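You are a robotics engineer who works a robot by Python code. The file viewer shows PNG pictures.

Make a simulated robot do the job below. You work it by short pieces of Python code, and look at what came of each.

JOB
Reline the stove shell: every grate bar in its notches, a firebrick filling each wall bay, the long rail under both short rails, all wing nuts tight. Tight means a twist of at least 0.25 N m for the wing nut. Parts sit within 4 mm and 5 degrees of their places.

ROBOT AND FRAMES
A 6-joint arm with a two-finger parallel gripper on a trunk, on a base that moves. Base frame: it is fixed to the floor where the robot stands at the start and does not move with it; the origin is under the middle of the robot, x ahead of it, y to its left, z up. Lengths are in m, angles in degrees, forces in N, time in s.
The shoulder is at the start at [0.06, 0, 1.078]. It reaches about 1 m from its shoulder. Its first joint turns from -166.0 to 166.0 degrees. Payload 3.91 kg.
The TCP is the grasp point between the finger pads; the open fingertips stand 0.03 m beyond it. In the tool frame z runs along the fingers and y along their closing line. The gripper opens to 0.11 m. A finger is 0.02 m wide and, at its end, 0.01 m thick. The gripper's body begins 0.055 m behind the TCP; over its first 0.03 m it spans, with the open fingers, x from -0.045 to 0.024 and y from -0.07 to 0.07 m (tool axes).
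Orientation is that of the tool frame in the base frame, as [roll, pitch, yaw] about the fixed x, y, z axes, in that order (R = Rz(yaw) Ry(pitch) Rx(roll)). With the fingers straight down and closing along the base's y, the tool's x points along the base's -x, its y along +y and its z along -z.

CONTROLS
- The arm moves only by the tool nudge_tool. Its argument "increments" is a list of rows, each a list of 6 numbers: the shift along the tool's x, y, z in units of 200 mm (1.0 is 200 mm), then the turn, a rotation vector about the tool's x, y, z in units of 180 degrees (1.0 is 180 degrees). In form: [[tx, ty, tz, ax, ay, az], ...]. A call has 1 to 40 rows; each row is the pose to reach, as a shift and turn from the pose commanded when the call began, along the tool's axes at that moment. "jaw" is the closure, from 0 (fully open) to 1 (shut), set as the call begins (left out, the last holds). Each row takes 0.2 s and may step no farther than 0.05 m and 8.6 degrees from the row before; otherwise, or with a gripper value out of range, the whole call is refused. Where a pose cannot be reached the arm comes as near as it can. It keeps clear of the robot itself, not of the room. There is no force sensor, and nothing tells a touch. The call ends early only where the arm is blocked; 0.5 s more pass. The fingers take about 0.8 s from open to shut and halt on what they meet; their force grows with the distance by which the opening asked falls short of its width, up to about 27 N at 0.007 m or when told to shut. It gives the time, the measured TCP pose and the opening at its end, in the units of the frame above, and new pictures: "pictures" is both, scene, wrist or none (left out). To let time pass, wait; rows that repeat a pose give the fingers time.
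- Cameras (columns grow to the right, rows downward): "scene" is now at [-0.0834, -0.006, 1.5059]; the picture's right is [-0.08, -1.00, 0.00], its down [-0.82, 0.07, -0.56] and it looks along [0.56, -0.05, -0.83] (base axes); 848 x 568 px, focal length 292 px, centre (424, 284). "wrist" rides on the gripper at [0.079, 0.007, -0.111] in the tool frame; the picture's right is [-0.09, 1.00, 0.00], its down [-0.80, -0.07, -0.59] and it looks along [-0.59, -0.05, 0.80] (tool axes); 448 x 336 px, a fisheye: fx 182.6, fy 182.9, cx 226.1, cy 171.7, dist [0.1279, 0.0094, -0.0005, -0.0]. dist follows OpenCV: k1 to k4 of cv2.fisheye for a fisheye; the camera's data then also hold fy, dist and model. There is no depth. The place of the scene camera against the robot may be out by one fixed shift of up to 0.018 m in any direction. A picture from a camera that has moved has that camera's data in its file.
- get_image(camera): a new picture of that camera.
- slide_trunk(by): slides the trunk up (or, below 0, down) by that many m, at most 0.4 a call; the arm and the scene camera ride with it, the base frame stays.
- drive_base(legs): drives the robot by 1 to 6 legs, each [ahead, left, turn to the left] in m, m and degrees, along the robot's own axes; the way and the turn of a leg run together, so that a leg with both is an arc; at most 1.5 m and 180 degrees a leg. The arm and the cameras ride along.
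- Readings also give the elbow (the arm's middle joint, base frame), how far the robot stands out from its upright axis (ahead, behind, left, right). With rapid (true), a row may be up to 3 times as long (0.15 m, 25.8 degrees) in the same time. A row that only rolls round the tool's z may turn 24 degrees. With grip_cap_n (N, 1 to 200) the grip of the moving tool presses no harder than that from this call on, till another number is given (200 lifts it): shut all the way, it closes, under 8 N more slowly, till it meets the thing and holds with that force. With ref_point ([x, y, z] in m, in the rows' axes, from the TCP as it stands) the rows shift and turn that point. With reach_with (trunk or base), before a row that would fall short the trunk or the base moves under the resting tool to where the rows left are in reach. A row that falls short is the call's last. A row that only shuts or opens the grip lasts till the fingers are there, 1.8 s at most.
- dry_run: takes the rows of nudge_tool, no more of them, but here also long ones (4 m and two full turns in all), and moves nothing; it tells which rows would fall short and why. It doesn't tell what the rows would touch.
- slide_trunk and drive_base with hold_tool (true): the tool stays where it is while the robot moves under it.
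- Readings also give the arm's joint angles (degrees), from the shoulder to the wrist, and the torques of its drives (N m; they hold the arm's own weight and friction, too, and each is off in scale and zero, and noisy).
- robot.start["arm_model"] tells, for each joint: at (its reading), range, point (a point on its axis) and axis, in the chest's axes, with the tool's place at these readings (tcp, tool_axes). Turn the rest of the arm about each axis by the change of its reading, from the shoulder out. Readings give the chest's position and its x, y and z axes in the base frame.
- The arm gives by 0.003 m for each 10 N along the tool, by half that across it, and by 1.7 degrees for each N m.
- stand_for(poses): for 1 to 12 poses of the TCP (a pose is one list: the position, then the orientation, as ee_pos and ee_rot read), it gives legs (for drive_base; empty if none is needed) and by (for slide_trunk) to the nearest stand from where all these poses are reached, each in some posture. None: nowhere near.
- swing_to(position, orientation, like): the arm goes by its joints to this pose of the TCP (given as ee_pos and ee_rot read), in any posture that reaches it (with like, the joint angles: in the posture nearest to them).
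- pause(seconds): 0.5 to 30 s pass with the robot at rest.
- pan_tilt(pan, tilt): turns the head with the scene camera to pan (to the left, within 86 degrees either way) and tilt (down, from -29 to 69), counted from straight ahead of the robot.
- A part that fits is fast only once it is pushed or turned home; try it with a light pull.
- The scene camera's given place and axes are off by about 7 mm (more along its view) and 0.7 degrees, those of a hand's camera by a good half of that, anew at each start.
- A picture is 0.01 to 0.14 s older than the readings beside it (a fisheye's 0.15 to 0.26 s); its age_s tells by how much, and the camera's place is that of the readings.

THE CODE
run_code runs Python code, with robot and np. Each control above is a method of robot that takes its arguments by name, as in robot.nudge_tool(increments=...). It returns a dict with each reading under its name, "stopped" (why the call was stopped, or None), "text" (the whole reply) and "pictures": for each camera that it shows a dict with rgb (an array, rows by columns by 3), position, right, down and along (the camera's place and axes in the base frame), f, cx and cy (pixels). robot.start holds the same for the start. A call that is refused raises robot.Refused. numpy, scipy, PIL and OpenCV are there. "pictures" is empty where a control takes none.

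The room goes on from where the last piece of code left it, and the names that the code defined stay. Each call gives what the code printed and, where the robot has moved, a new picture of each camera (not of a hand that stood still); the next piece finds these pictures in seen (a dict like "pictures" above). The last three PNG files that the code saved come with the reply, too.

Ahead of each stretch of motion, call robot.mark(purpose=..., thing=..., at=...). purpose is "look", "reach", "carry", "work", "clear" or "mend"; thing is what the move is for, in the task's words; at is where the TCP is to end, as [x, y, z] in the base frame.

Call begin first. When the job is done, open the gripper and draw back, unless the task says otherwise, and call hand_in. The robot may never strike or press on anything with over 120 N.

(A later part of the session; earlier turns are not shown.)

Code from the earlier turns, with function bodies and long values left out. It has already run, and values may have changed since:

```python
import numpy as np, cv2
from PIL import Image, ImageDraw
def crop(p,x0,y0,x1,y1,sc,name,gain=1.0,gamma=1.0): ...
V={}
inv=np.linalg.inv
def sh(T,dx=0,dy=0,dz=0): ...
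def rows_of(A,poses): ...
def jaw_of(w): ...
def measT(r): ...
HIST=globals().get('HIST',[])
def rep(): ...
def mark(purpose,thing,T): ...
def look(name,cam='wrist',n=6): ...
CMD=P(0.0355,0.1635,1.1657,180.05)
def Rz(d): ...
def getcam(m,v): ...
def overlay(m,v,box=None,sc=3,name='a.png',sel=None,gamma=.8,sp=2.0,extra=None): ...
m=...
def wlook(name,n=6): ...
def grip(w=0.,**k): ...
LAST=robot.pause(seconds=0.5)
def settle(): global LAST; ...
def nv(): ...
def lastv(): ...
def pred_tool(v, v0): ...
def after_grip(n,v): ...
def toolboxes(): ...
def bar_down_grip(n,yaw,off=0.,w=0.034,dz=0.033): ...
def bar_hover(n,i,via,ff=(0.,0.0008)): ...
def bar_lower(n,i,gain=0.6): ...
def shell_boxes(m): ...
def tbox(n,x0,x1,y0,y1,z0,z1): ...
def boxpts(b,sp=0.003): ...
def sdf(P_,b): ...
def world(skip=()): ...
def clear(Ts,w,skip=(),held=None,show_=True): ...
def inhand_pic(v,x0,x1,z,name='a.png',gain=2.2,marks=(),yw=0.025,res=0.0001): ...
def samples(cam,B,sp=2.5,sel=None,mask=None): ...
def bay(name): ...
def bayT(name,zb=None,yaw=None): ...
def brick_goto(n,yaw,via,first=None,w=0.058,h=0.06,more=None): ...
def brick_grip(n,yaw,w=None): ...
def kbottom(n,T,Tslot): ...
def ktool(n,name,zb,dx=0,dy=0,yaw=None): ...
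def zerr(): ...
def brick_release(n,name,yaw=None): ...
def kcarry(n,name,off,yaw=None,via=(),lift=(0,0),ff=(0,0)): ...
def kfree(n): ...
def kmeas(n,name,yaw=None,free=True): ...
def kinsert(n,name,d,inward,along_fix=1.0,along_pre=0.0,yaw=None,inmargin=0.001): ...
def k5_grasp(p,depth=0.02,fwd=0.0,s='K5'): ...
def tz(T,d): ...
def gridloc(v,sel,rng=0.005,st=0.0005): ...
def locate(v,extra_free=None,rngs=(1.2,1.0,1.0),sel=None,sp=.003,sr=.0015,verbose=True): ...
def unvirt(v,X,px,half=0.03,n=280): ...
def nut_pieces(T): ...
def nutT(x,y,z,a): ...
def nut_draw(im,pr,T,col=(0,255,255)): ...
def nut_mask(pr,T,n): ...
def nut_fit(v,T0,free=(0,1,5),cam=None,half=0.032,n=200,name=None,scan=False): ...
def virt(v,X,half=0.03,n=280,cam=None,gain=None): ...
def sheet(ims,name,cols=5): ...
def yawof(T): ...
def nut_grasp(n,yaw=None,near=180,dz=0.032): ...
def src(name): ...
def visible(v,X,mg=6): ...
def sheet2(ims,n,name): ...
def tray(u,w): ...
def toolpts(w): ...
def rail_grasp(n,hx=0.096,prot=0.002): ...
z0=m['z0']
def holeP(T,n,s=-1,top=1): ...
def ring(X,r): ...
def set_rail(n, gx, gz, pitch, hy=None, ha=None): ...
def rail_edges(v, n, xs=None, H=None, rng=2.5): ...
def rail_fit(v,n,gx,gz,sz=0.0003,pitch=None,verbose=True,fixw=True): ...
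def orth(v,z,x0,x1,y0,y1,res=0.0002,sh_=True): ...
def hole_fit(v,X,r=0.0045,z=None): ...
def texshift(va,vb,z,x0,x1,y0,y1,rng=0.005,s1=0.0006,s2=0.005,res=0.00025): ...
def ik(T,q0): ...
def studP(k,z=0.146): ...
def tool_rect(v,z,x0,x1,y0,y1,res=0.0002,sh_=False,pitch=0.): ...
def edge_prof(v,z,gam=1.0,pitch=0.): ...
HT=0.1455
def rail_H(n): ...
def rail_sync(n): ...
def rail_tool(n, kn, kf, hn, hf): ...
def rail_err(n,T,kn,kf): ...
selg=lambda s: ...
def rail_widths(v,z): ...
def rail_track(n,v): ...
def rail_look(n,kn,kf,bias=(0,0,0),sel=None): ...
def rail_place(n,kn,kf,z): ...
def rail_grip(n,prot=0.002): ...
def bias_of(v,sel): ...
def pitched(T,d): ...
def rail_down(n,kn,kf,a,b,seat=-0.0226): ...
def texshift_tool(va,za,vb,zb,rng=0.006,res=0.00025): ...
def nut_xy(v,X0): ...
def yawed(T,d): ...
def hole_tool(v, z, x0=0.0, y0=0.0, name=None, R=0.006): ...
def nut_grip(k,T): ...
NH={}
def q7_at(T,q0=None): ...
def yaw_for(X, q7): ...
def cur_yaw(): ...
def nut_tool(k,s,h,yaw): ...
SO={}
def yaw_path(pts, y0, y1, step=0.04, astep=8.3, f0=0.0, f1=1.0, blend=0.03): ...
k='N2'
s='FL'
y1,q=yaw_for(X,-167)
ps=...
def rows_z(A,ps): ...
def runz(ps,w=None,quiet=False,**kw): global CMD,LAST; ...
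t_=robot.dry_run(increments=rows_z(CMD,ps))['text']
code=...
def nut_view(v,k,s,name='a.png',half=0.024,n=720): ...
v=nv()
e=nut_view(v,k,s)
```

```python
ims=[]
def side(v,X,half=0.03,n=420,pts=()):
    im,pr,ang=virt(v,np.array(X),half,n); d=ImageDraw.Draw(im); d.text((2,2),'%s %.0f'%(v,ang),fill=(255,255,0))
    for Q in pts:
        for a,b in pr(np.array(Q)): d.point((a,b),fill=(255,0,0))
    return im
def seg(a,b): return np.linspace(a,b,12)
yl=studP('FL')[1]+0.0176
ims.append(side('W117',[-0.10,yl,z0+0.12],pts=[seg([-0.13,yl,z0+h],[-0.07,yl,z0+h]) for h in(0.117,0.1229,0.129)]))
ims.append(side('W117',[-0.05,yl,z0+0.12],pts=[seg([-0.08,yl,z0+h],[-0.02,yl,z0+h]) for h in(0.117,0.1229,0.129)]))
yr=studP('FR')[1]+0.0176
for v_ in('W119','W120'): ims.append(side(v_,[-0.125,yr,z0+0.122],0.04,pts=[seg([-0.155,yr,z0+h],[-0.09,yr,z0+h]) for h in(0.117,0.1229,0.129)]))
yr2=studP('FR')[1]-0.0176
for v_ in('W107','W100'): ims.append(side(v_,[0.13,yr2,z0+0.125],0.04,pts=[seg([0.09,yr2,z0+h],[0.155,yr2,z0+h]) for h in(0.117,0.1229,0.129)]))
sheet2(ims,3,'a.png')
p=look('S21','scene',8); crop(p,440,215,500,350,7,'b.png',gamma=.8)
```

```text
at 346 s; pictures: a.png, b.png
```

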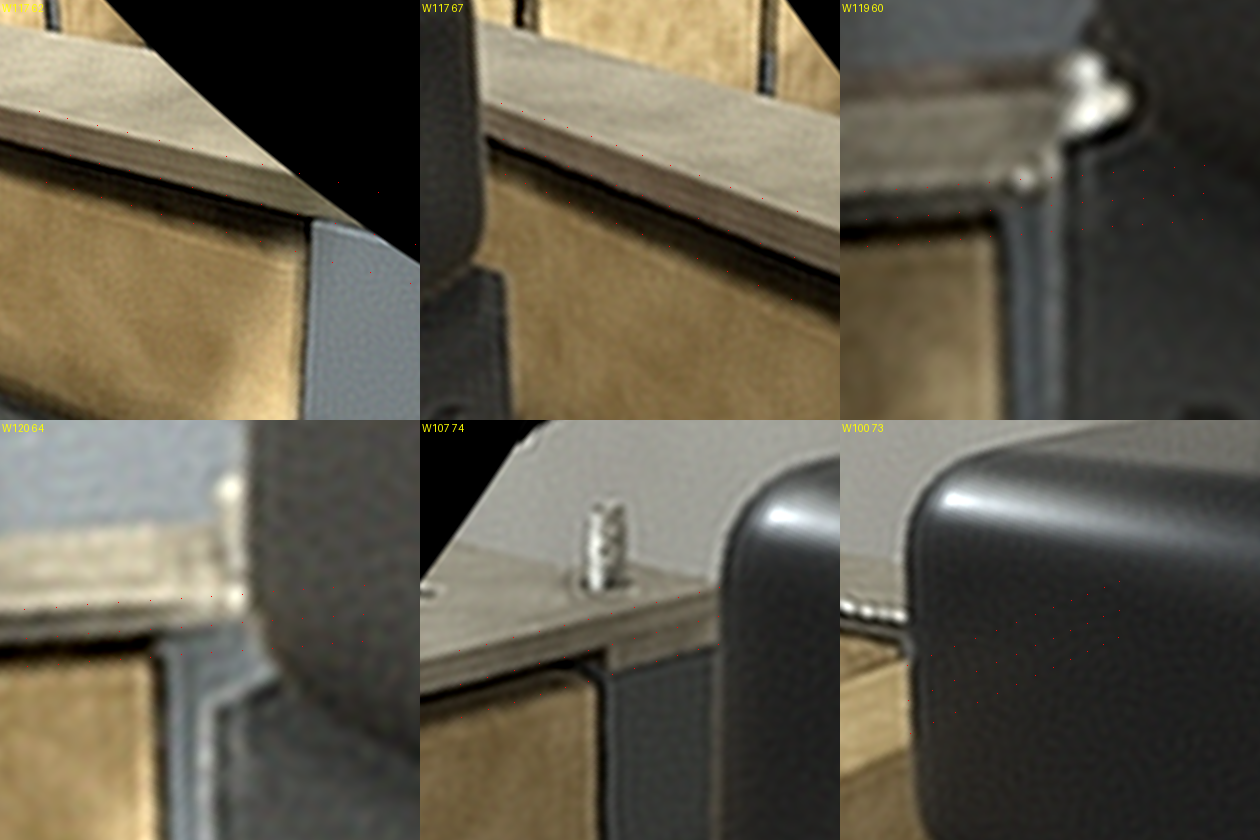

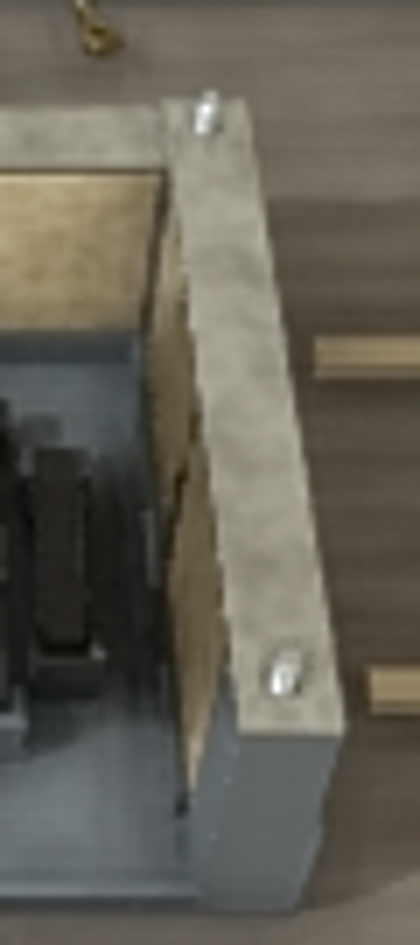

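```python
mark('work','wing nut',nut_tool(k,s,-0.0165,y1))
tx=CMD[:3,0]; d_=-0.0004*tx; z0e=zerr()
runz([sh(CMD,d_[0],d_[1],-0.002),sh(CMD,d_[0],d_[1],-0.004),sh(CMD,d_[0],d_[1],-0.006)]); settle(); print(z0e,zerr(),LAST['joint torques'])
v=nv(); wlook(v); T=locate(v); e=nut_view(v,k,s)
```

```text
t346.6 cmd [-0.1327  0.1534  0.9774 37.1043 -0.      0.    ] err mm [-0.7 -1.   1. ] deg [ 0.02  0.14 -0.1 ] w 0.0158 q [-50.0, 21.0, 0.0, 120.7, 0.2, 38.3, -167.1] tq [0.11, -13.19, -0.98, -6.02, -0.9, -0.3, -0.08]
2.0429603640641503 0.7435671384048437 [0.13, -13.29, -1.21, -6.11, -0.9, -0.25, -0.01]
grid [-0.   1.5 -1. ] 14.7/14.0 score 0.52 W121 vis-cam [-0.11  1.45 -1.84] vis-meas [ 1.56  1.05 -1.1  -0.23 -0.08 -0.07] vis-cmd [ 0.9   0.02 -0.16 -0.21  0.06 -0.17]
nut-stud mm [ 0.92 -0.01 -4.11]
at 347 s; pictures: scene, wrist, a.png
```

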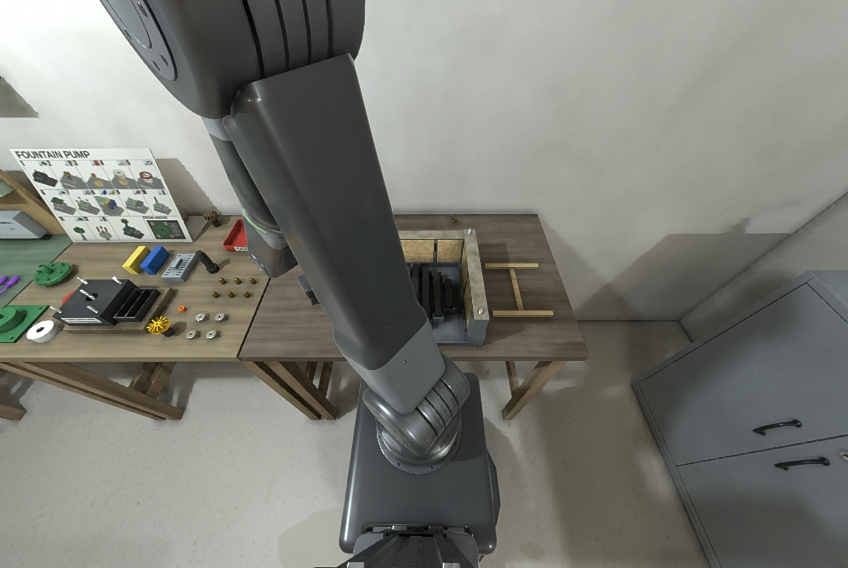

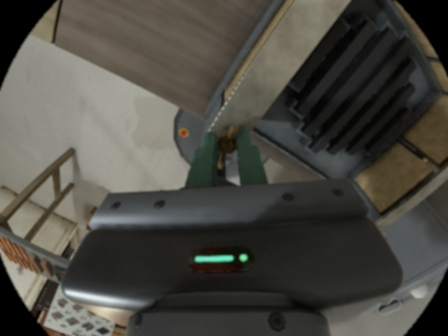

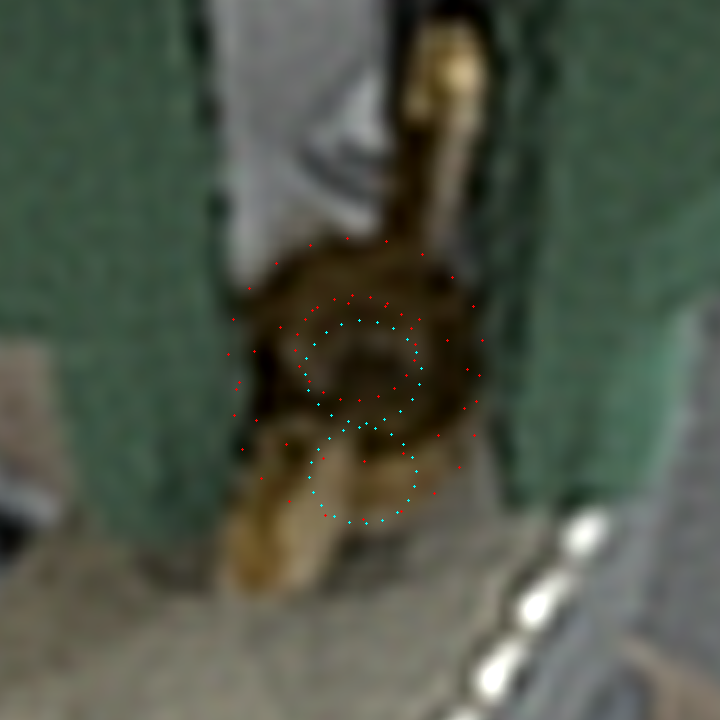

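```python
def nut_inhand(v,v0):
    # image shift of the held nut between two pictures (pixels), from its yellow mask
    def yel(v):
        a=V[v]['f32'][112:178,210:246]; R,G,B=a[...,0],a[...,1],a[...,2]; return cv2.resize(np.clip((R-G*0.9-B*0.2)/(R+G+10),0,1).astype(np.float32),None,fx=5,fy=5,interpolation=cv2.INTER_CUBIC)
    a,b=yel(v0),yel(v); r=cv2.matchTemplate(b,a[20:-20,20:-20],cv2.TM_CCOEFF_NORMED); i,j=np.unravel_index(r.argmax(),r.shape); return (j-20)/5,(i-20)/5,round(float(r.max()),2)
z0e=1.0
for i in range(5):
    runz([sh(CMD,dz=-0.002)]); print(round(zerr(),1))
    if zerr()-z0e>1.3: break
settle(); print(zerr(),LAST['joint torques'])
v=nv(); wlook(v); T=locate(v); e=nut_view(v,k,s); print(nut_inhand(v,'W121'))
```

```text
t347.6 cmd [-0.1327  0.1534  0.9754 37.1043 -0.      0.    ] err mm [-1.3 -1.7  0.6] deg [ 0.02  0.14 -0.1 ] w 0.0158 q [-50.0, 21.4, 0.0, 120.9, 0.2, 37.8, -167.2] tq [0.0, -13.32, -1.58, -5.86, -0.91, -0.24, -0.03]
0.3
t348.1 cmd [-0.1327  0.1534  0.9734 37.1043 -0.      0.    ] err mm [-0.5 -1.5  0.5] deg [ 0.08  0.06 -0.1 ] w 0.0158 q [-49.9, 21.6, 0.0, 121.0, 0.2, 37.4, -167.2] tq [0.61, -13.41, -1.39, -5.88, -0.98, -0.25, -0.03]
0.5
t348.5 cmd [-0.1327  0.1534  0.9714 37.1043 -0.      0.    ] err mm [ 0.1 -1.2  2.8] deg [-0.06  0.08 -0.1 ] w 0.0158 q [-50.1, 21.9, 0.0, 121.0, 0.2, 37.2, -167.0] tq [-0.17, -13.65, -1.0, -6.48, -0.91, -0.37, 0.0]
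1.9
t349.0 cmd [-0.1327  0.1534  0.9694 37.1043 -0.      0.    ] err mm [-1.5 -1.2  2. ] deg [-0.06  0.08 -0.1 ] w 0.0158 q [-50.1, 22.1, 0.0, 121.1, 0.1, 36.8, -166.9] tq [-0.27, -12.56, -1.3, -6.63, -0.79, -0.53, -0.02]
1.9
t349.4 cmd [-0.1327  0.1534  0.9674 37.1043 -0.      0.    ] err mm [-1.6 -1.3  4. ] deg [ 0.02  0.14 -0.1 ] w 0.0158 q [-50.0, 22.2, 0.0, 121.0, 0.2, 36.8, -167.1] tq [0.71, -11.14, -1.34, -5.24, -0.96, -0.64, -0.02]
3.8
3.772418542257183 [0.9, -11.7, -1.38, -5.68, -1.01, -0.55, -0.05]
grid [-1.  2. -0.] 14.5/13.9 score 0.50 W122 vis-cam [-0.85  1.94 -0.97] vis-meas [ 1.91  1.33 -0.96 -0.22 -0.01 -0.06] vis-cmd [ 0.45 -0.03  3.08 -0.2   0.13 -0.17]
nut-stud mm [  0.44  -0.05 -10.87]
(np.float64(0.0), np.float64(0.4), 0.89)
at 350 s; pictures: scene, wrist, a.png
```

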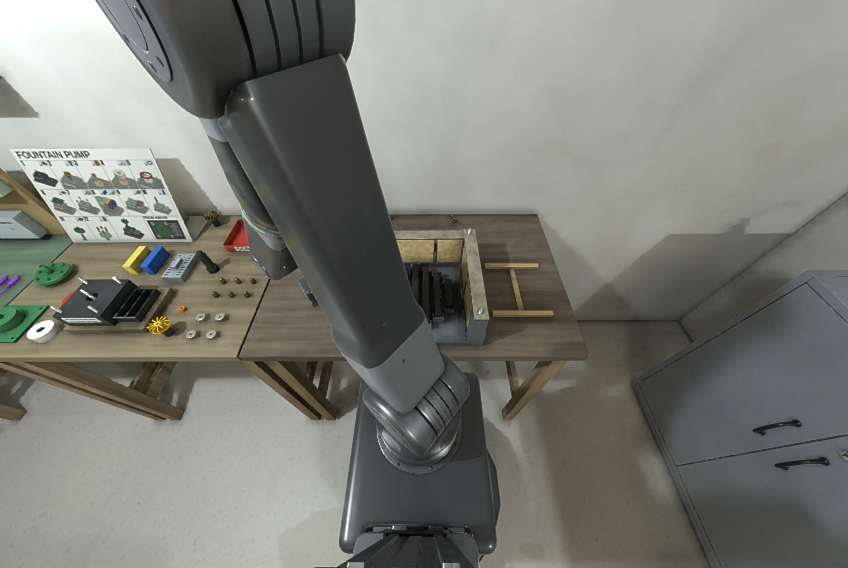

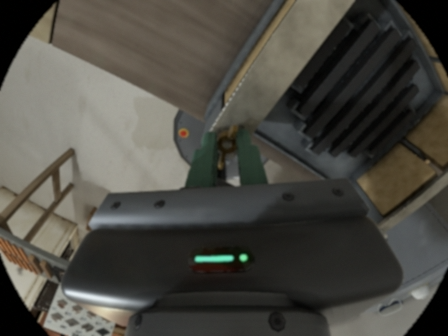

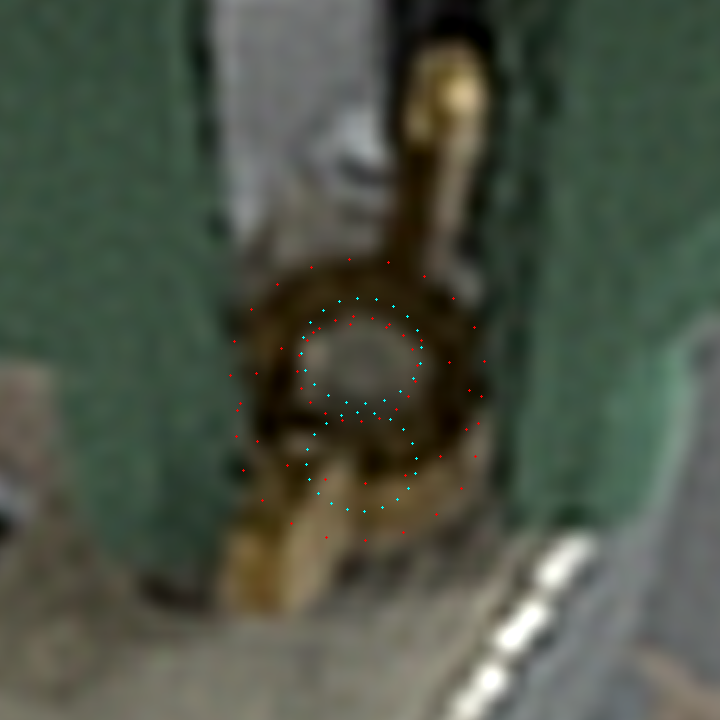

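```python
code='''
TL=[]
def spin(deg,w=None,ref=None,step=23.9,lead=0,quiet=False):
    # roll about the tool's z (or about the line through ref); +deg = clockwise seen from above
    global CMD,LAST
    N=int(np.ceil(abs(deg)/step-1e-9)); a=[0.]*lead+list(np.linspace(0,deg,N+1)[1:]); kw={}
    if w is not None: kw['jaw']=jaw_of(w)
    if ref is not None: kw['ref_point']=[float(x) for x in ref]
    r=robot.nudge_tool(increments=[[0,0,0,0,0,float(x)/180] for x in a],**kw)
    D=np.eye(4); D[:3,:3]=Rz(deg)
    if ref is not None: D[:3,3]=np.array(ref)-D[:3,:3]@np.array(ref)
    CMD=CMD@D; LAST=r; HIST.append(dict(cmd=CMD.copy(),r={k:v for k,v in r.items() if k not in('pictures','text')}))
    if r['stopped']: print('STOPPED',r['stopped']); print(r['text']); raise RuntimeError('stopped')
    if not quiet: srep()
    return r
def srep():
    T=measT(LAST); e=(T[:3,3]-CMD[:3,3])*1e3; ye=(yawof(T)-yawof(CMD)+180)%360-180; q=LAST['joint angles']; tq=LAST['joint torques']
    print('t%.1f q7 %.1f tq7 %.2f yaw lag %.1f z %.1f (lag %.1f) xy err %.1f %.1f w %.4f tq %s'%(LAST['time'],q[6],tq[6],ye,(CMD[2,3]-m['z0'])*1e3+zerr(),zerr(),e[0],e[1],LAST['grip_width'],tq[:6]))
'''
open('lib31.py','w').write(code); exec(code)
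srep()
try:
    spin(167,ref=[-0.001,0.0003,0.])
except robot.Refused as ex:
    print('refused',ex)
```

```text
t349.9 q7 -167.2 tq7 -0.05 yaw lag -0.1 z 168.8 (lag 3.8) xy err -1.5 -1.4 w 0.0158 tq [0.9, -11.7, -1.38, -5.68, -1.01, -0.55]
t352.0 q7 -0.7 tq7 0.05 yaw lag 0.1 z 167.6 (lag 2.5) xy err -2.5 -1.3 w 0.0158 tq [1.68, -12.43, -0.93, -7.13, -1.44, -1.37]
at 352 s; pictures: scene, wrist
```

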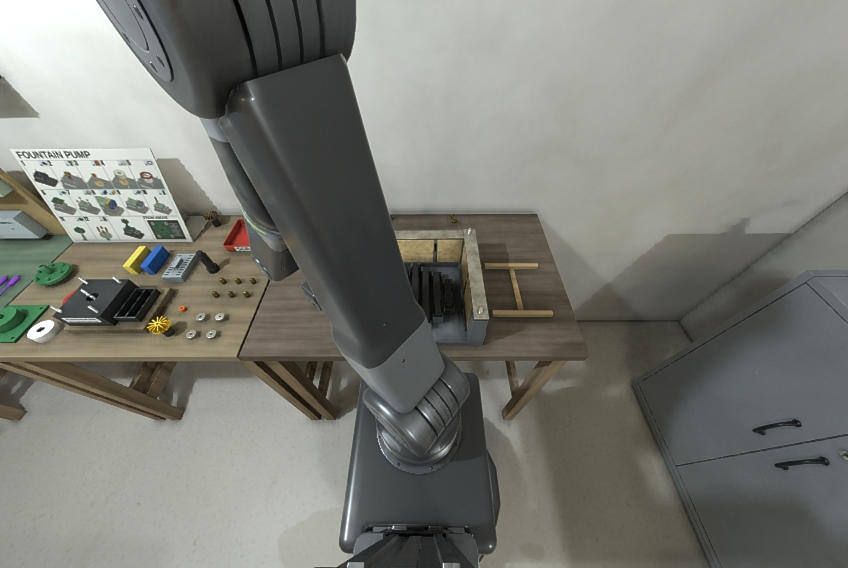

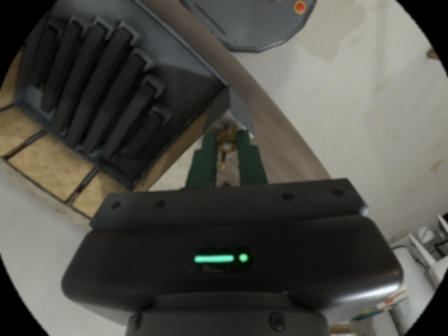

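```python
v=nv(); wlook(v); T=locate(v); e=nut_view(v,k,s,'a.png'); print(nut_inhand(v,'W122'))
spin(168,ref=[-0.001,0.0003,0.]); settle(); srep()
v=nv(); wlook(v); T=locate(v); e=nut_view(v,k,s,'b.png'); print(nut_inhand(v,'W122'))
```

```text
grid [1.  1.  0.5] 12.7/12.3 score 0.51 W123 vis-cam [0.91 0.66 0.49] vis-meas [ 1.4  -0.25  1.4  -0.12  0.12  0.3 ] vis-cmd [-1.09 -1.57  4.14 -0.06  0.33  0.39]
nut-stud mm [-1.23 -1.51 -9.82]
(np.float64(0.0), np.float64(0.2), 0.92)
t354.1 q7 167.8 tq7 0.00 yaw lag 0.2 z 167.5 (lag 2.5) xy err -1.0 -1.0 w 0.0158 tq [0.25, -11.82, -0.96, -5.58, -1.09, -0.54]
t354.6 q7 167.8 tq7 0.02 yaw lag 0.2 z 167.5 (lag 2.5) xy err -1.0 -1.0 w 0.0158 tq [0.56, -12.07, -1.16, -5.42, -1.05, -0.54]
grid [-1.   2.5  0.5] 16.1/15.9 score 0.53 W124 vis-cam [ 0.57  2.39 -0.8 ] vis-meas [ 0.97  1.51 -0.71 -0.13  0.01 -0.17] vis-cmd [-0.06  0.48  2.32 -0.08  0.1   0.03]
nut-stud mm [ -0.06   0.53 -11.63]
(np.float64(-0.2), np.float64(0.6), 0.95)
at 355 s; pictures: scene, wrist, a.png, b.png
```

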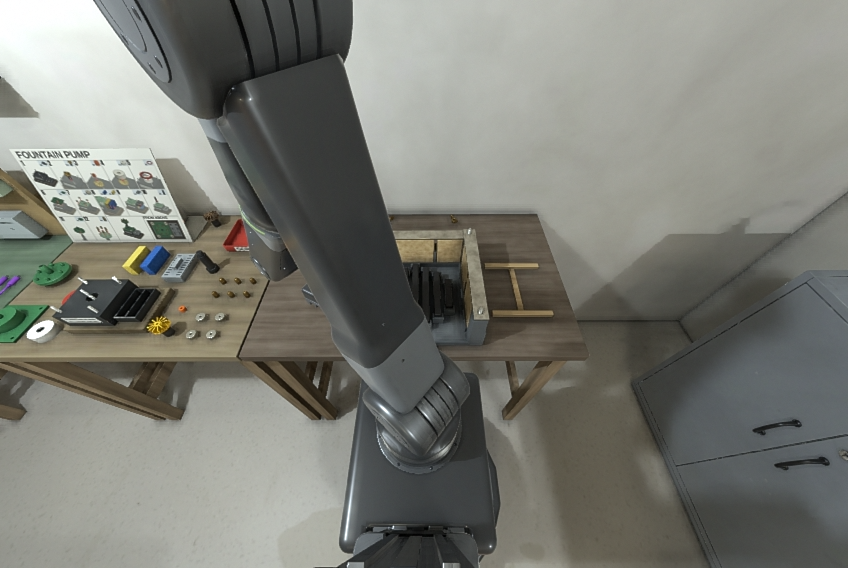

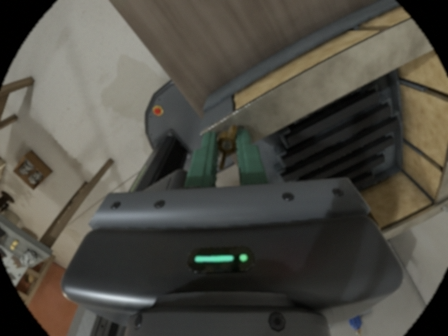

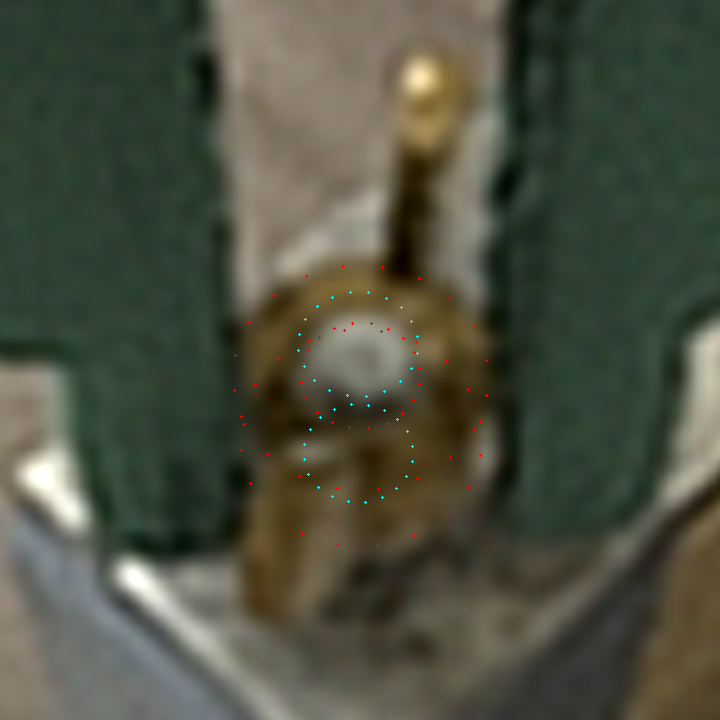

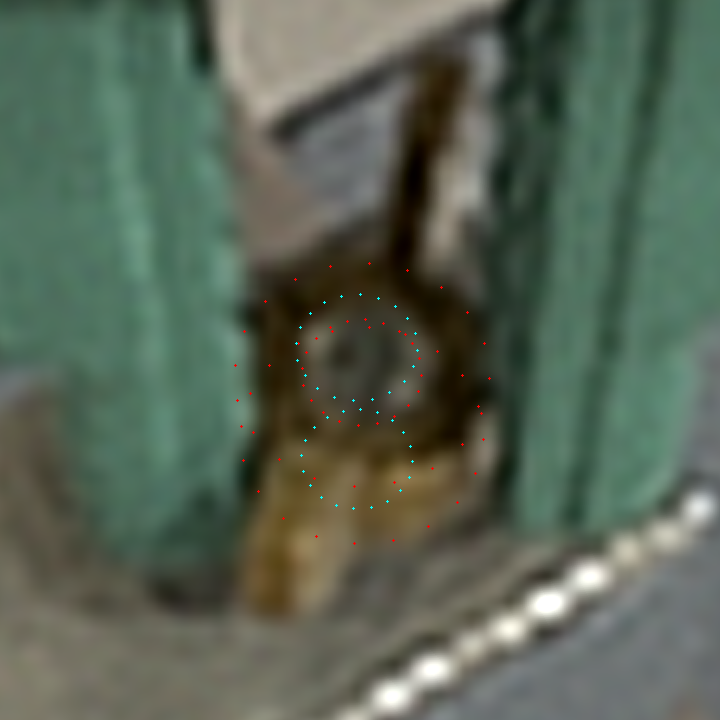

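```python
code='''
def wind_back(deg,shift=(0,0,0),w=0.05):
    # open, then roll back; the small shift (frame T) rides on the first row
    global CMD,LAST
    s_=CMD[:3,:3].T@np.array(shift,float)/0.2; a0=8.0; N=int(np.ceil((deg-a0)/23.9)); a=np.linspace(a0,deg,N+1)
    rows=[[0.]*6]+[[*map(float,s_),0,0,-float(x)/180] for x in a]
    t0=LAST['time']; r=robot.nudge_tool(increments=rows,jaw=jaw_of(w)); D=np.eye(4); D[:3,:3]=Rz(-deg); CMD=sh(CMD@D,*shift); LAST=r
    HIST.append(dict(cmd=CMD.copy(),r={k:v for k,v in r.items() if k not in('pictures','text')}))
    if r['stopped']: print('STOPPED',r['stopped']); print(r['text']); raise RuntimeError('stopped')
    print('rows',len(rows),end=' '); srep()
'''
open('lib32.py','w').write(code); exec(code)
print([j['range'] for j in robot.start['arm_model']['joints']] if isinstance(robot.start['arm_model'],dict) and 'joints' in robot.start['arm_model'] else robot.start['arm_model'])
grip(0.05); srep()
v=nv(); wlook(v); T=locate(v); e=nut_view(v,k,s,'a.png')
Tn,im,c_=nut_fit(v,nutT(*(studP(s,0.1335)+SO[s]),yawof(CMD)-15),free=(0,1,2,5),name='b.png'); print(Tn[:3,3]-studP(s,0),(yawof(Tn)-yawof(CMD)+90)%180-90,c_)
```

```text
{'at': [-33.77, 20.36, 0.0, 82.22, 0.0, 77.42, 33.77], 'range': [[-164.0, 164.0], [-84.0, 118.0], [0.0, 0.0], [2.0, 152.0], [-164.0, 164.0], [-115.0, 115.0], [-172.0, 172.0]], 'point': [[0.0594, -0.0006, -0.1798], [0.0593, -0.0007, 0.0002], [0.0966, 0.0242, 0.1211], [0.1445, 0.0561, 0.4208], [0.2289, 0.1126, 0.347], [0.4637, 0.1913, 0.2939], [0.4638, 0.1914, 0.2239]], 'axis': [[0.0006, 0.0006, -1.0], [-0.5558, 0.8313, 0.0002], [0.0, 0.0, 0.0], [-0.5558, 0.8313, 0.0002], [0.8115, 0.5426, -0.217], [-0.5559, 0.8313, 0.0001], [0.0006, 0.0006, -1.0]], 'slides': [False, False, False, False, False, False, False], 'tcp':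 [0.4639, 0.1915, 0.0889], 'tool_axes': [[-1.0, 0.0, -0.0006], [0.0, 1.0, 0.0006], [0.0006, 0.0006, -1.0]]}
t355.3 cmd [-0.1331  0.1536  0.9674 62.1043 -0.      0.    ] err mm [ 1.  -2.8 -0.3] deg [-0.04  0.14  0.2 ] w 0.05 q [-49.9, 22.7, 0.0, 121.3, 0.2, 36.1, 167.5] tq [-0.83, -13.66, -1.42, -5.44, -0.82, -0.3, 0.03]
t355.3 q7 167.5 tq7 0.03 yaw lag 0.2 z 164.9 (lag -0.1) xy err 1.0 -2.8 w 0.0500 tq [-0.83, -13.66, -1.42, -5.44, -0.82, -0.3]
grid [-0.   3.  -0.5] 16.2/15.5 score 0.53 W125 vis-cam [ 0.2   3.21 -0.39] vis-meas [ 0.35  2.32  0.38 -0.02  0.02 -0.19] vis-cmd [ 1.35 -0.53  0.11 -0.06  0.16  0.01]
nut-stud mm [  1.32  -0.47 -13.84]
[0.0005 0.0013 0.1344] -20.524219440601684 0.014877256937325
at 355 s; pictures: scene, wrist, a.png, b.png
```

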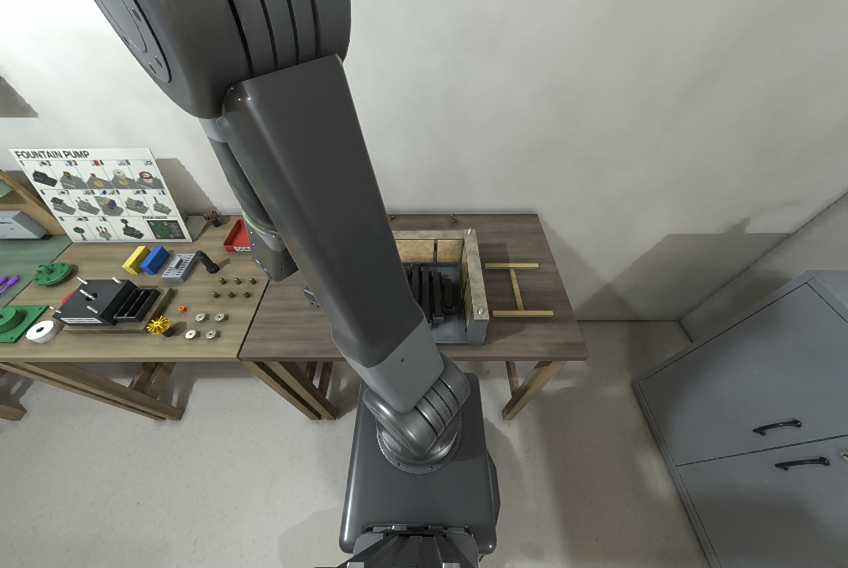

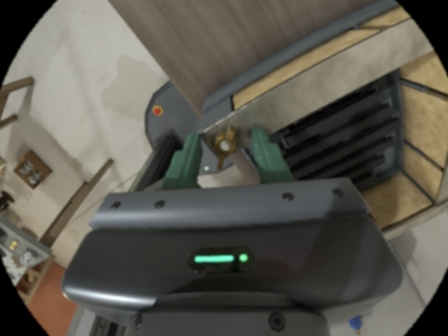

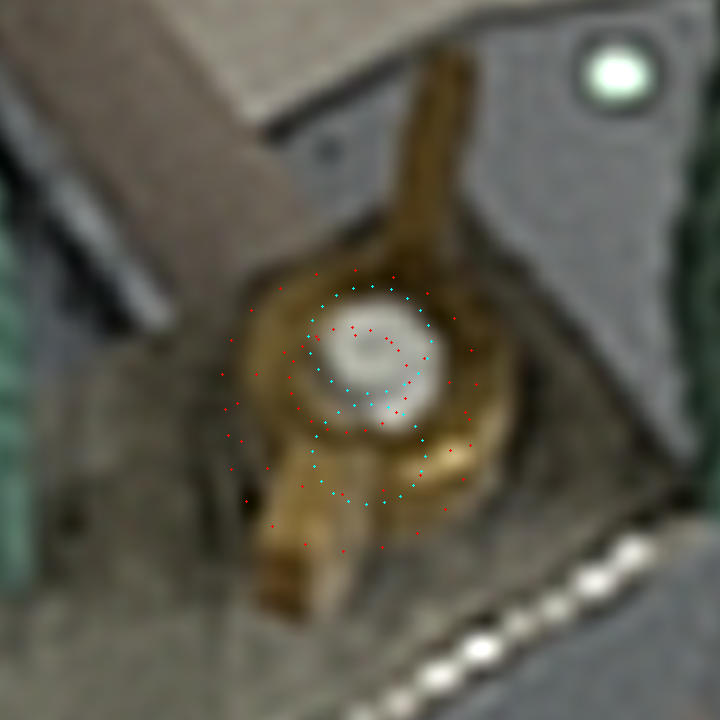

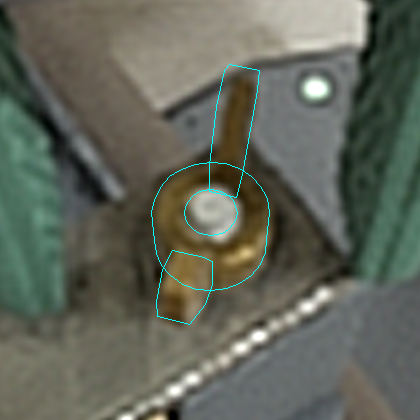

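```python
wind_back(337,(-0.001,0,0),w=None if False else 0.05)
spin(170,w=0.0,lead=1)
if abs(LAST['joint torques'][6])<0.15: spin(168)
settle(); srep()
v=nv(); wlook(v); T=locate(v); e=nut_view(v,k,s,'a.png')
```

```text
rows 16 t358.9 q7 -168.5 tq7 -0.07 yaw lag 0.2 z 166.5 (lag 1.4) xy err -0.3 -1.2 w 0.0500 tq [0.63, -13.12, -1.44, -5.76, -0.58, -0.33]
t361.8 q7 0.7 tq7 0.03 yaw lag -0.1 z 165.9 (lag 0.9) xy err -1.3 -3.8 w 0.0169 tq [0.43, -14.6, -1.21, -7.16, -1.09, -0.8]
t363.9 q7 168.7 tq7 0.11 yaw lag -0.1 z 165.2 (lag 0.1) xy err -0.0 -1.5 w 0.0169 tq [0.16, -14.13, -1.19, -7.11, -1.16, -1.14]
t364.4 q7 168.8 tq7 0.00 yaw lag -0.1 z 165.2 (lag 0.1) xy err -0.0 -1.5 w 0.0169 tq [-0.12, -13.76, -1.17, -7.43, -1.04, -0.99]
grid [-1.   1.  -0.5] 16.6/16.4 score 0.52 W126 vis-cam [ 0.58  0.87 -1.31] vis-meas [ 0.48  0.93 -0.2  -0.11 -0.06 -0.16] vis-cmd [ 0.43 -0.6   0.23 -0.14  0.3  -0.27]
nut-stud mm [ -0.7   -0.58 -13.72]
at 364 s; pictures: scene, wrist, a.png
```

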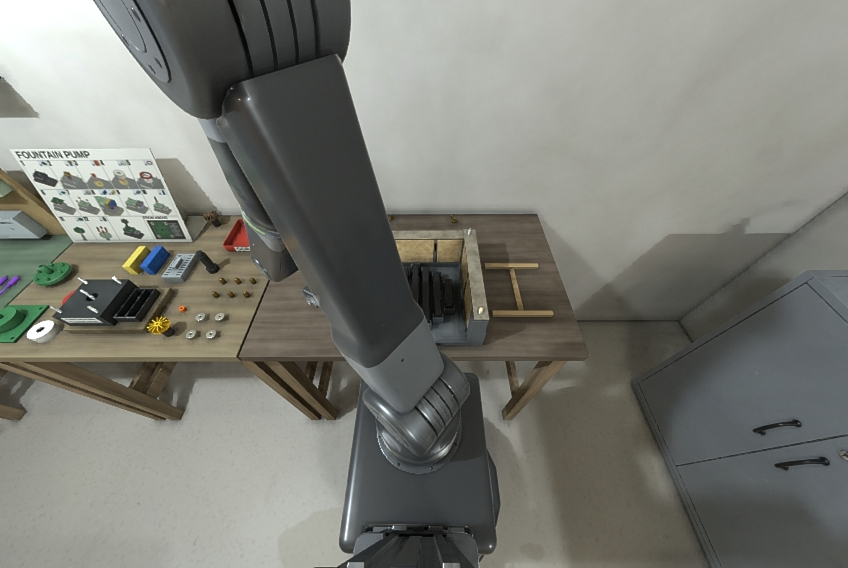

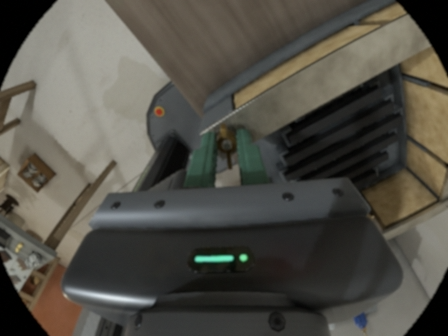

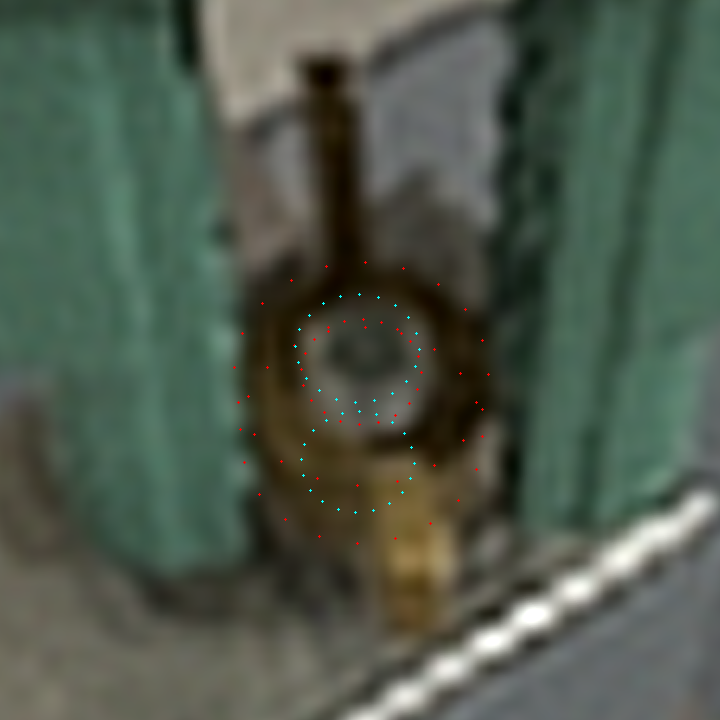

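```python
wind_back(337,(0,0.0004,-0.0015))
spin(170,w=0.0,lead=1)
if abs(LAST['joint torques'][6])<0.17: spin(168)
srep()
v=nv(); wlook(v); T=locate(v); e=nut_view(v,k,s,'a.png')
```

```text
rows 16 t368.5 q7 -167.9 tq7 0.12 yaw lag 0.5 z 164.5 (lag 0.9) xy err -0.4 0.3 w 0.0500 tq [-0.63, -13.33, -1.45, -5.32, -0.79, -0.28]
t371.5 q7 1.7 tq7 0.00 yaw lag 0.2 z 163.6 (lag 0.1) xy err -2.6 -4.6 w 0.0158 tq [-0.1, -14.79, -1.24, -9.33, -1.06, -1.73]
t373.4 q7 169.9 tq7 -0.01 yaw lag -0.1 z 163.9 (lag 0.3) xy err -0.4 -1.6 w 0.0158 tq [-0.89, -14.91, -1.3, -6.62, -0.71, -0.51]
t373.4 q7 169.9 tq7 -0.01 yaw lag -0.1 z 163.9 (lag 0.3) xy err -0.4 -1.6 w 0.0158 tq [-0.89, -14.91, -1.3, -6.62, -0.71, -0.51]
grid [-1.5  3.  -1. ] 6.2/6.2 score 0.42 W127 vis-cam [-0.79  3.61 -1.47] vis-meas [ 0.06  2.82 -3.06 -0.11 -0.12 -0.09] vis-cmd [-0.31  1.27 -2.12 -0.09  0.11 -0.19]
nut-stud mm [ -1.35   1.72 -17.57]
at 373 s; pictures: scene, wrist, a.png
```

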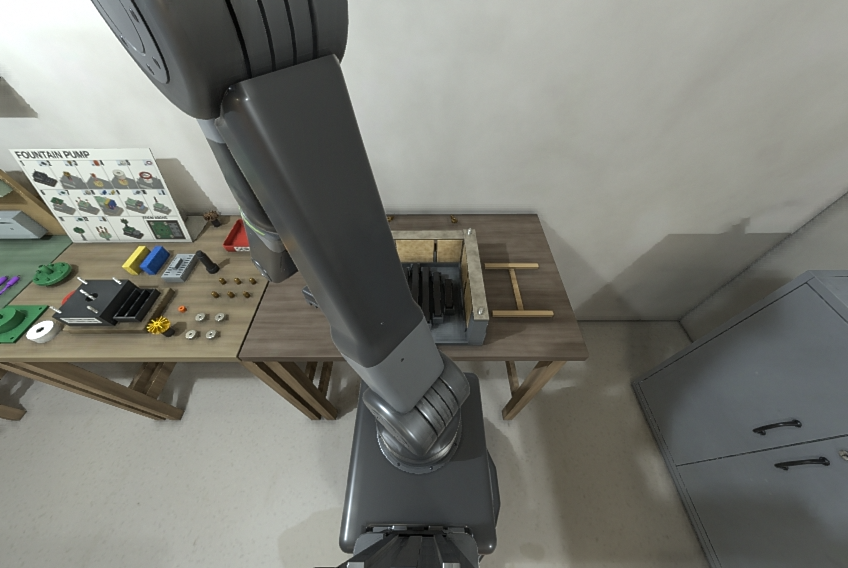

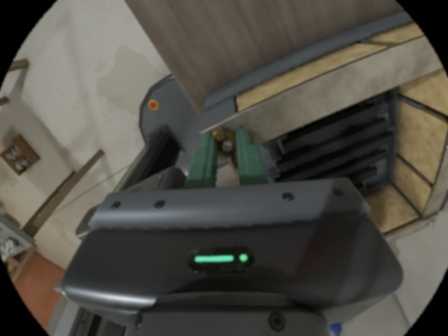

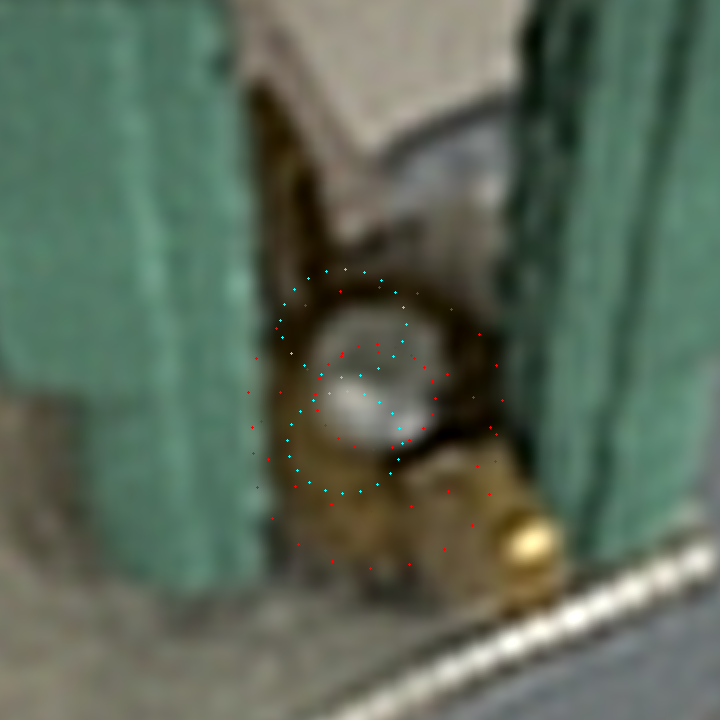

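```python
wind_back(228,(-0.0009,-0.0008,-0.0011))
spin(114,w=0.0,lead=1)
if abs(LAST['joint torques'][6])<0.17: spin(114)
settle(); srep()
v=nv(); wlook(v); T=locate(v); e=nut_view(v,k,s,'a.png')
```

```text
rows 12 t376.7 q7 -57.6 tq7 0.04 yaw lag -0.0 z 164.0 (lag 1.6) xy err -1.0 -1.3 w 0.0498 tq [-0.3, -12.96, -1.2, -5.34, -0.76, -0.25]
t378.9 q7 56.3 tq7 0.07 yaw lag -0.1 z 163.4 (lag 0.9) xy err 0.8 -2.3 w 0.0158 tq [-0.12, -13.29, -1.19, -4.31, -0.2, 0.11]
t380.3 q7 170.5 tq7 0.00 yaw lag -0.0 z 163.5 (lag 1.0) xy err -0.7 -1.7 w 0.0158 tq [-1.51, -14.83, -1.3, -7.42, -0.34, -0.94]
t380.8 q7 170.5 tq7 -0.02 yaw lag -0.0 z 163.7 (lag 1.3) xy err -0.7 -1.7 w 0.0158 tq [-1.12, -14.21, -1.31, -7.84, -0.33, -1.18]
grid [ 1.   1.5 -0. ] 16.7/16.4 score 0.52 W128 vis-cam [ 1.57  1.08 -1.33] vis-meas [ 1.73  0.04 -2.2  -0.08 -0.04 -0.14] vis-cmd [ 1.01 -1.65 -0.36 -0.48  0.08 -0.15]
nut-stud mm [ -0.91  -2.23 -16.91]
at 381 s; pictures: scene, wrist, a.png
```

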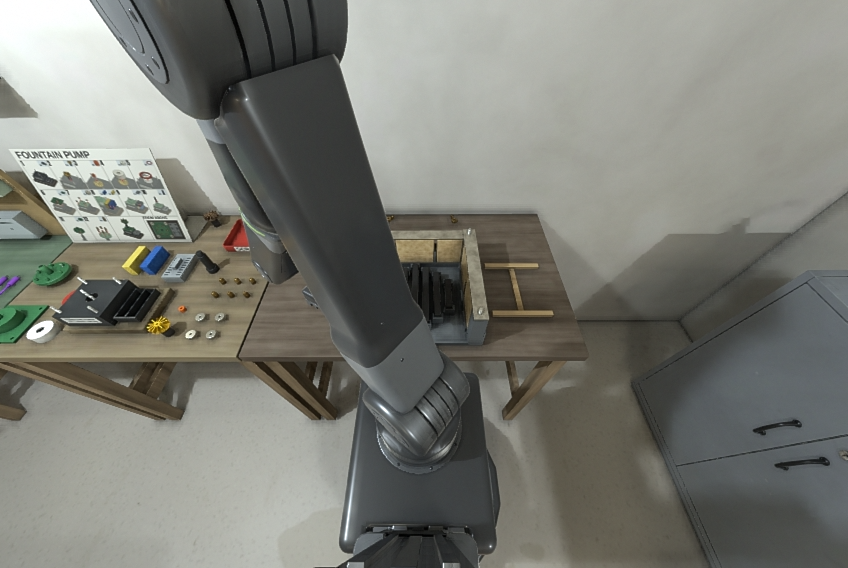

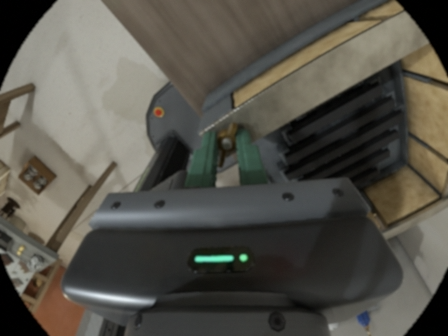

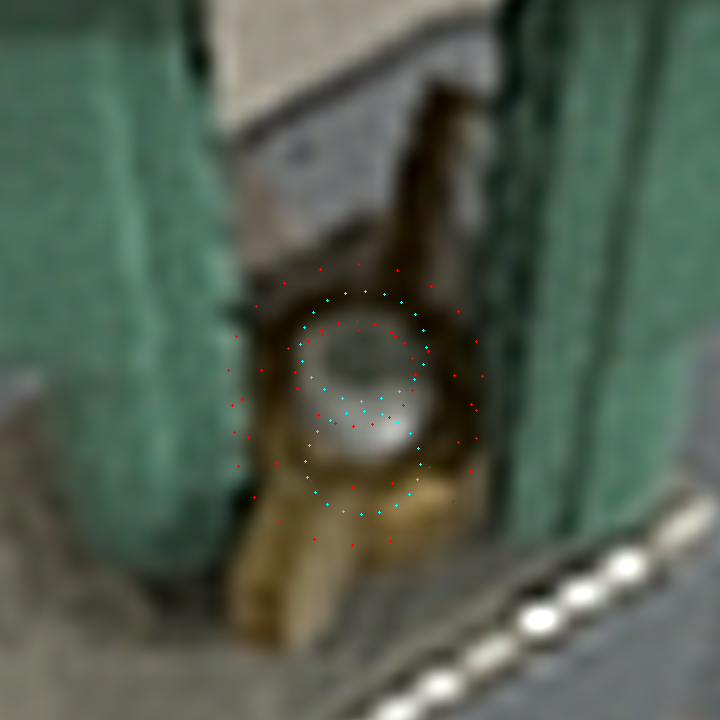

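```python
wind_back(338,(0.0002,0.0002,-0.0004))
spin(71,w=0.0,lead=1)
tot=71
while abs(LAST['joint torques'][6])<0.16 and LAST['joint angles'][6]<160:
    d_=min(47.5,170-LAST['joint angles'][6]); spin(d_); tot+=d_
settle(); srep(); print(tot)
v=nv(); wlook(v); T=locate(v); e=nut_view(v,k,s,'a.png')
```

```text
rows 16 t384.9 q7 -168.4 tq7 0.07 yaw lag 0.3 z 162.7 (lag 0.6) xy err -0.4 -1.8 w 0.0501 tq [0.19, -14.34, -1.33, -5.5, -0.67, -0.21]
t386.8 q7 -97.4 tq7 0.01 yaw lag 0.1 z 163.5 (lag 1.5) xy err -0.2 -2.6 w 0.0168 tq [-0.81, -12.78, -0.99, -6.55, -0.67, -0.45]
t387.6 q7 -48.4 tq7 -0.04 yaw lag -0.3 z 163.3 (lag 1.2) xy err -0.1 -2.2 w 0.0168 tq [-1.58, -12.77, -1.28, -6.63, -0.29, -0.98]
t388.6 q7 -1.4 tq7 0.08 yaw lag -0.3 z 163.1 (lag 1.0) xy err 0.2 -2.3 w 0.0168 tq [-1.33, -13.61, -1.21, -7.5, -0.43, -0.97]
t389.4 q7 46.5 tq7 -0.05 yaw lag 0.1 z 163.1 (lag 1.0) xy err 0.8 -1.5 w 0.0167 tq [-1.5, -14.56, -1.25, -6.2, -0.3, -0.41]
t390.3 q7 92.8 tq7 0.35 yaw lag 0.4 z 163.1 (lag 1.1) xy err 0.3 -1.7 w 0.0169 tq [-0.43, -14.05, -1.05, -6.92, -0.5, -0.81]
t390.8 q7 93.0 tq7 0.21 yaw lag 0.2 z 162.9 (lag 0.8) xy err 0.3 -1.7 w 0.0169 tq [-0.21, -14.33, -1.18, -7.34, -0.44, -0.43]
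261.0
grid [1. 2. 1.] 12.6/12.5 score 0.59 W129 vis-cam [1.24 1.95 0.06] vis-meas [ 0.42  1.34 -0.3  -0.09 -0.11 -0.12] vis-cmd [ 0.69 -0.32  0.83 -0.31  0.09  0.07]
nut-stud mm [  0.14  -0.04 -16.12]
at 391 s; pictures: scene, wrist, a.png
```

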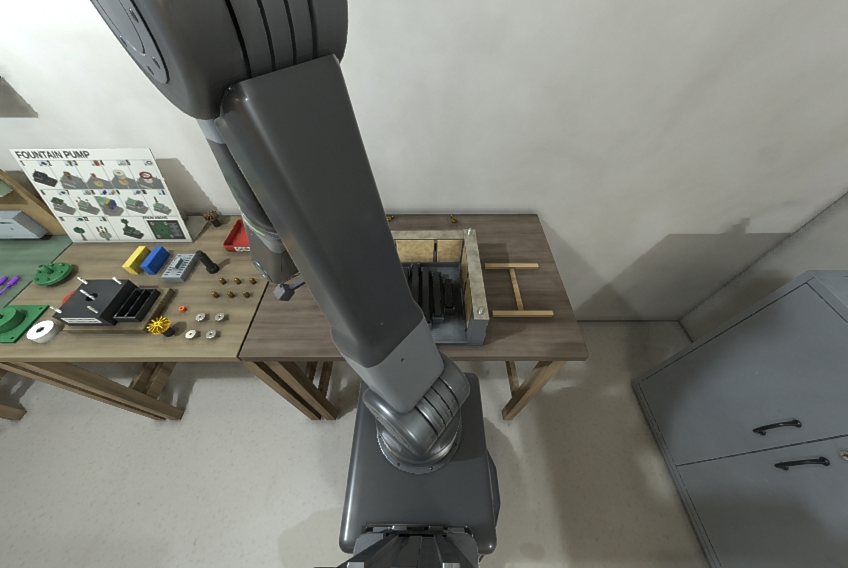

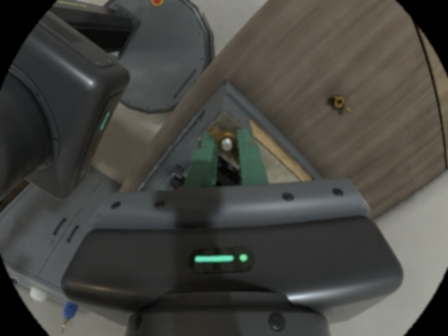

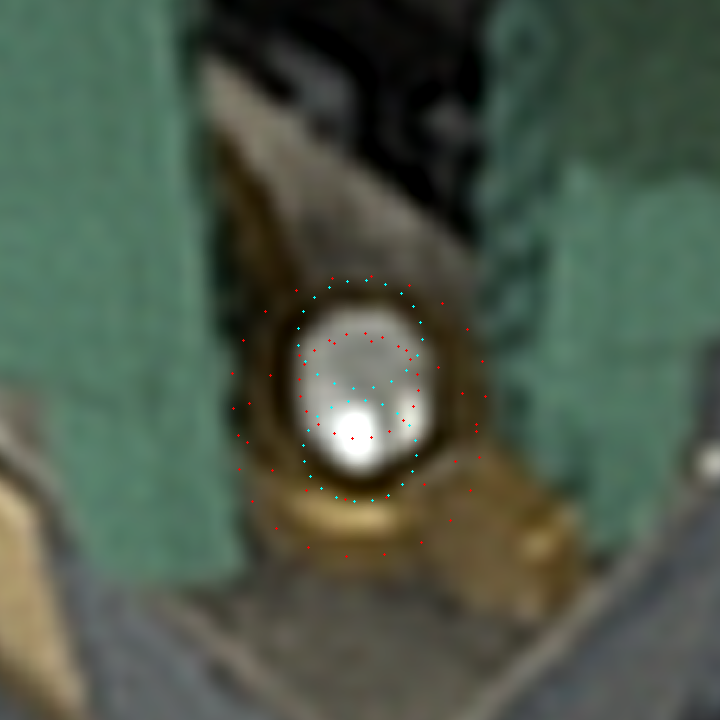

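```python
r=robot.get_image(camera='wrist'); print(r.keys())
def tq7(n=8):
    x=[robot.get_image(camera='wrist').get('joint torques',[np.nan]*7)[6] for i in range(n)]; return np.mean(x),np.std(x)
print(tq7())
for i in range(4):
    spin(4); t7=tq7(); print(t7)
    if max(LAST['joint torques'][6] if np.isnan(t7[0]) else t7[0],0)>0.48: break
settle(); srep()
v=nv(); wlook(v); T=locate(v); e=nut_view(v,k,s,'a.png')
```

```text
dict_keys(['stopped', 'text', 'taken', 'pictures'])
(np.float64(nan), np.float64(nan))
t391.2 q7 96.3 tq7 0.39 yaw lag 1.1 z 163.0 (lag 0.9) xy err 0.4 -1.7 w 0.0169 tq [0.23, -13.79, -1.14, -7.15, 0.0, -0.58]
(np.float64(nan), np.float64(nan))
t392.0 q7 100.2 tq7 0.40 yaw lag 0.7 z 162.9 (lag 0.8) xy err 0.3 -1.8 w 0.0172 tq [-1.05, -13.06, -1.27, -6.72, -0.22, -0.53]
(np.float64(nan), np.float64(nan))
t392.6 q7 103.9 tq7 0.58 yaw lag 1.2 z 163.0 (lag 0.9) xy err 0.4 -1.7 w 0.0173 tq [-0.1, -13.67, -1.21, -6.41, -0.35, -0.95]
(np.float64(nan), np.float64(nan))
t393.1 q7 104.3 tq7 0.56 yaw lag 0.9 z 163.0 (lag 0.9) xy err 0.4 -1.7 w 0.0173 tq [0.04, -13.93, -1.36, -7.01, -0.52, -1.03]
grid [1.  1.  0.5] 14.2/14.1 score 0.58 W130 vis-cam [1.24 1.01 0.22] vis-meas [ 0.2   1.44  0.47  0.06 -0.12 -0.11] vis-cmd [ 0.57 -0.24  1.51 -0.19  0.07  0.78]
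nut-stud mm [ -0.08  -0.07 -15.44]
at 393 s; pictures: scene, wrist, a.png
```

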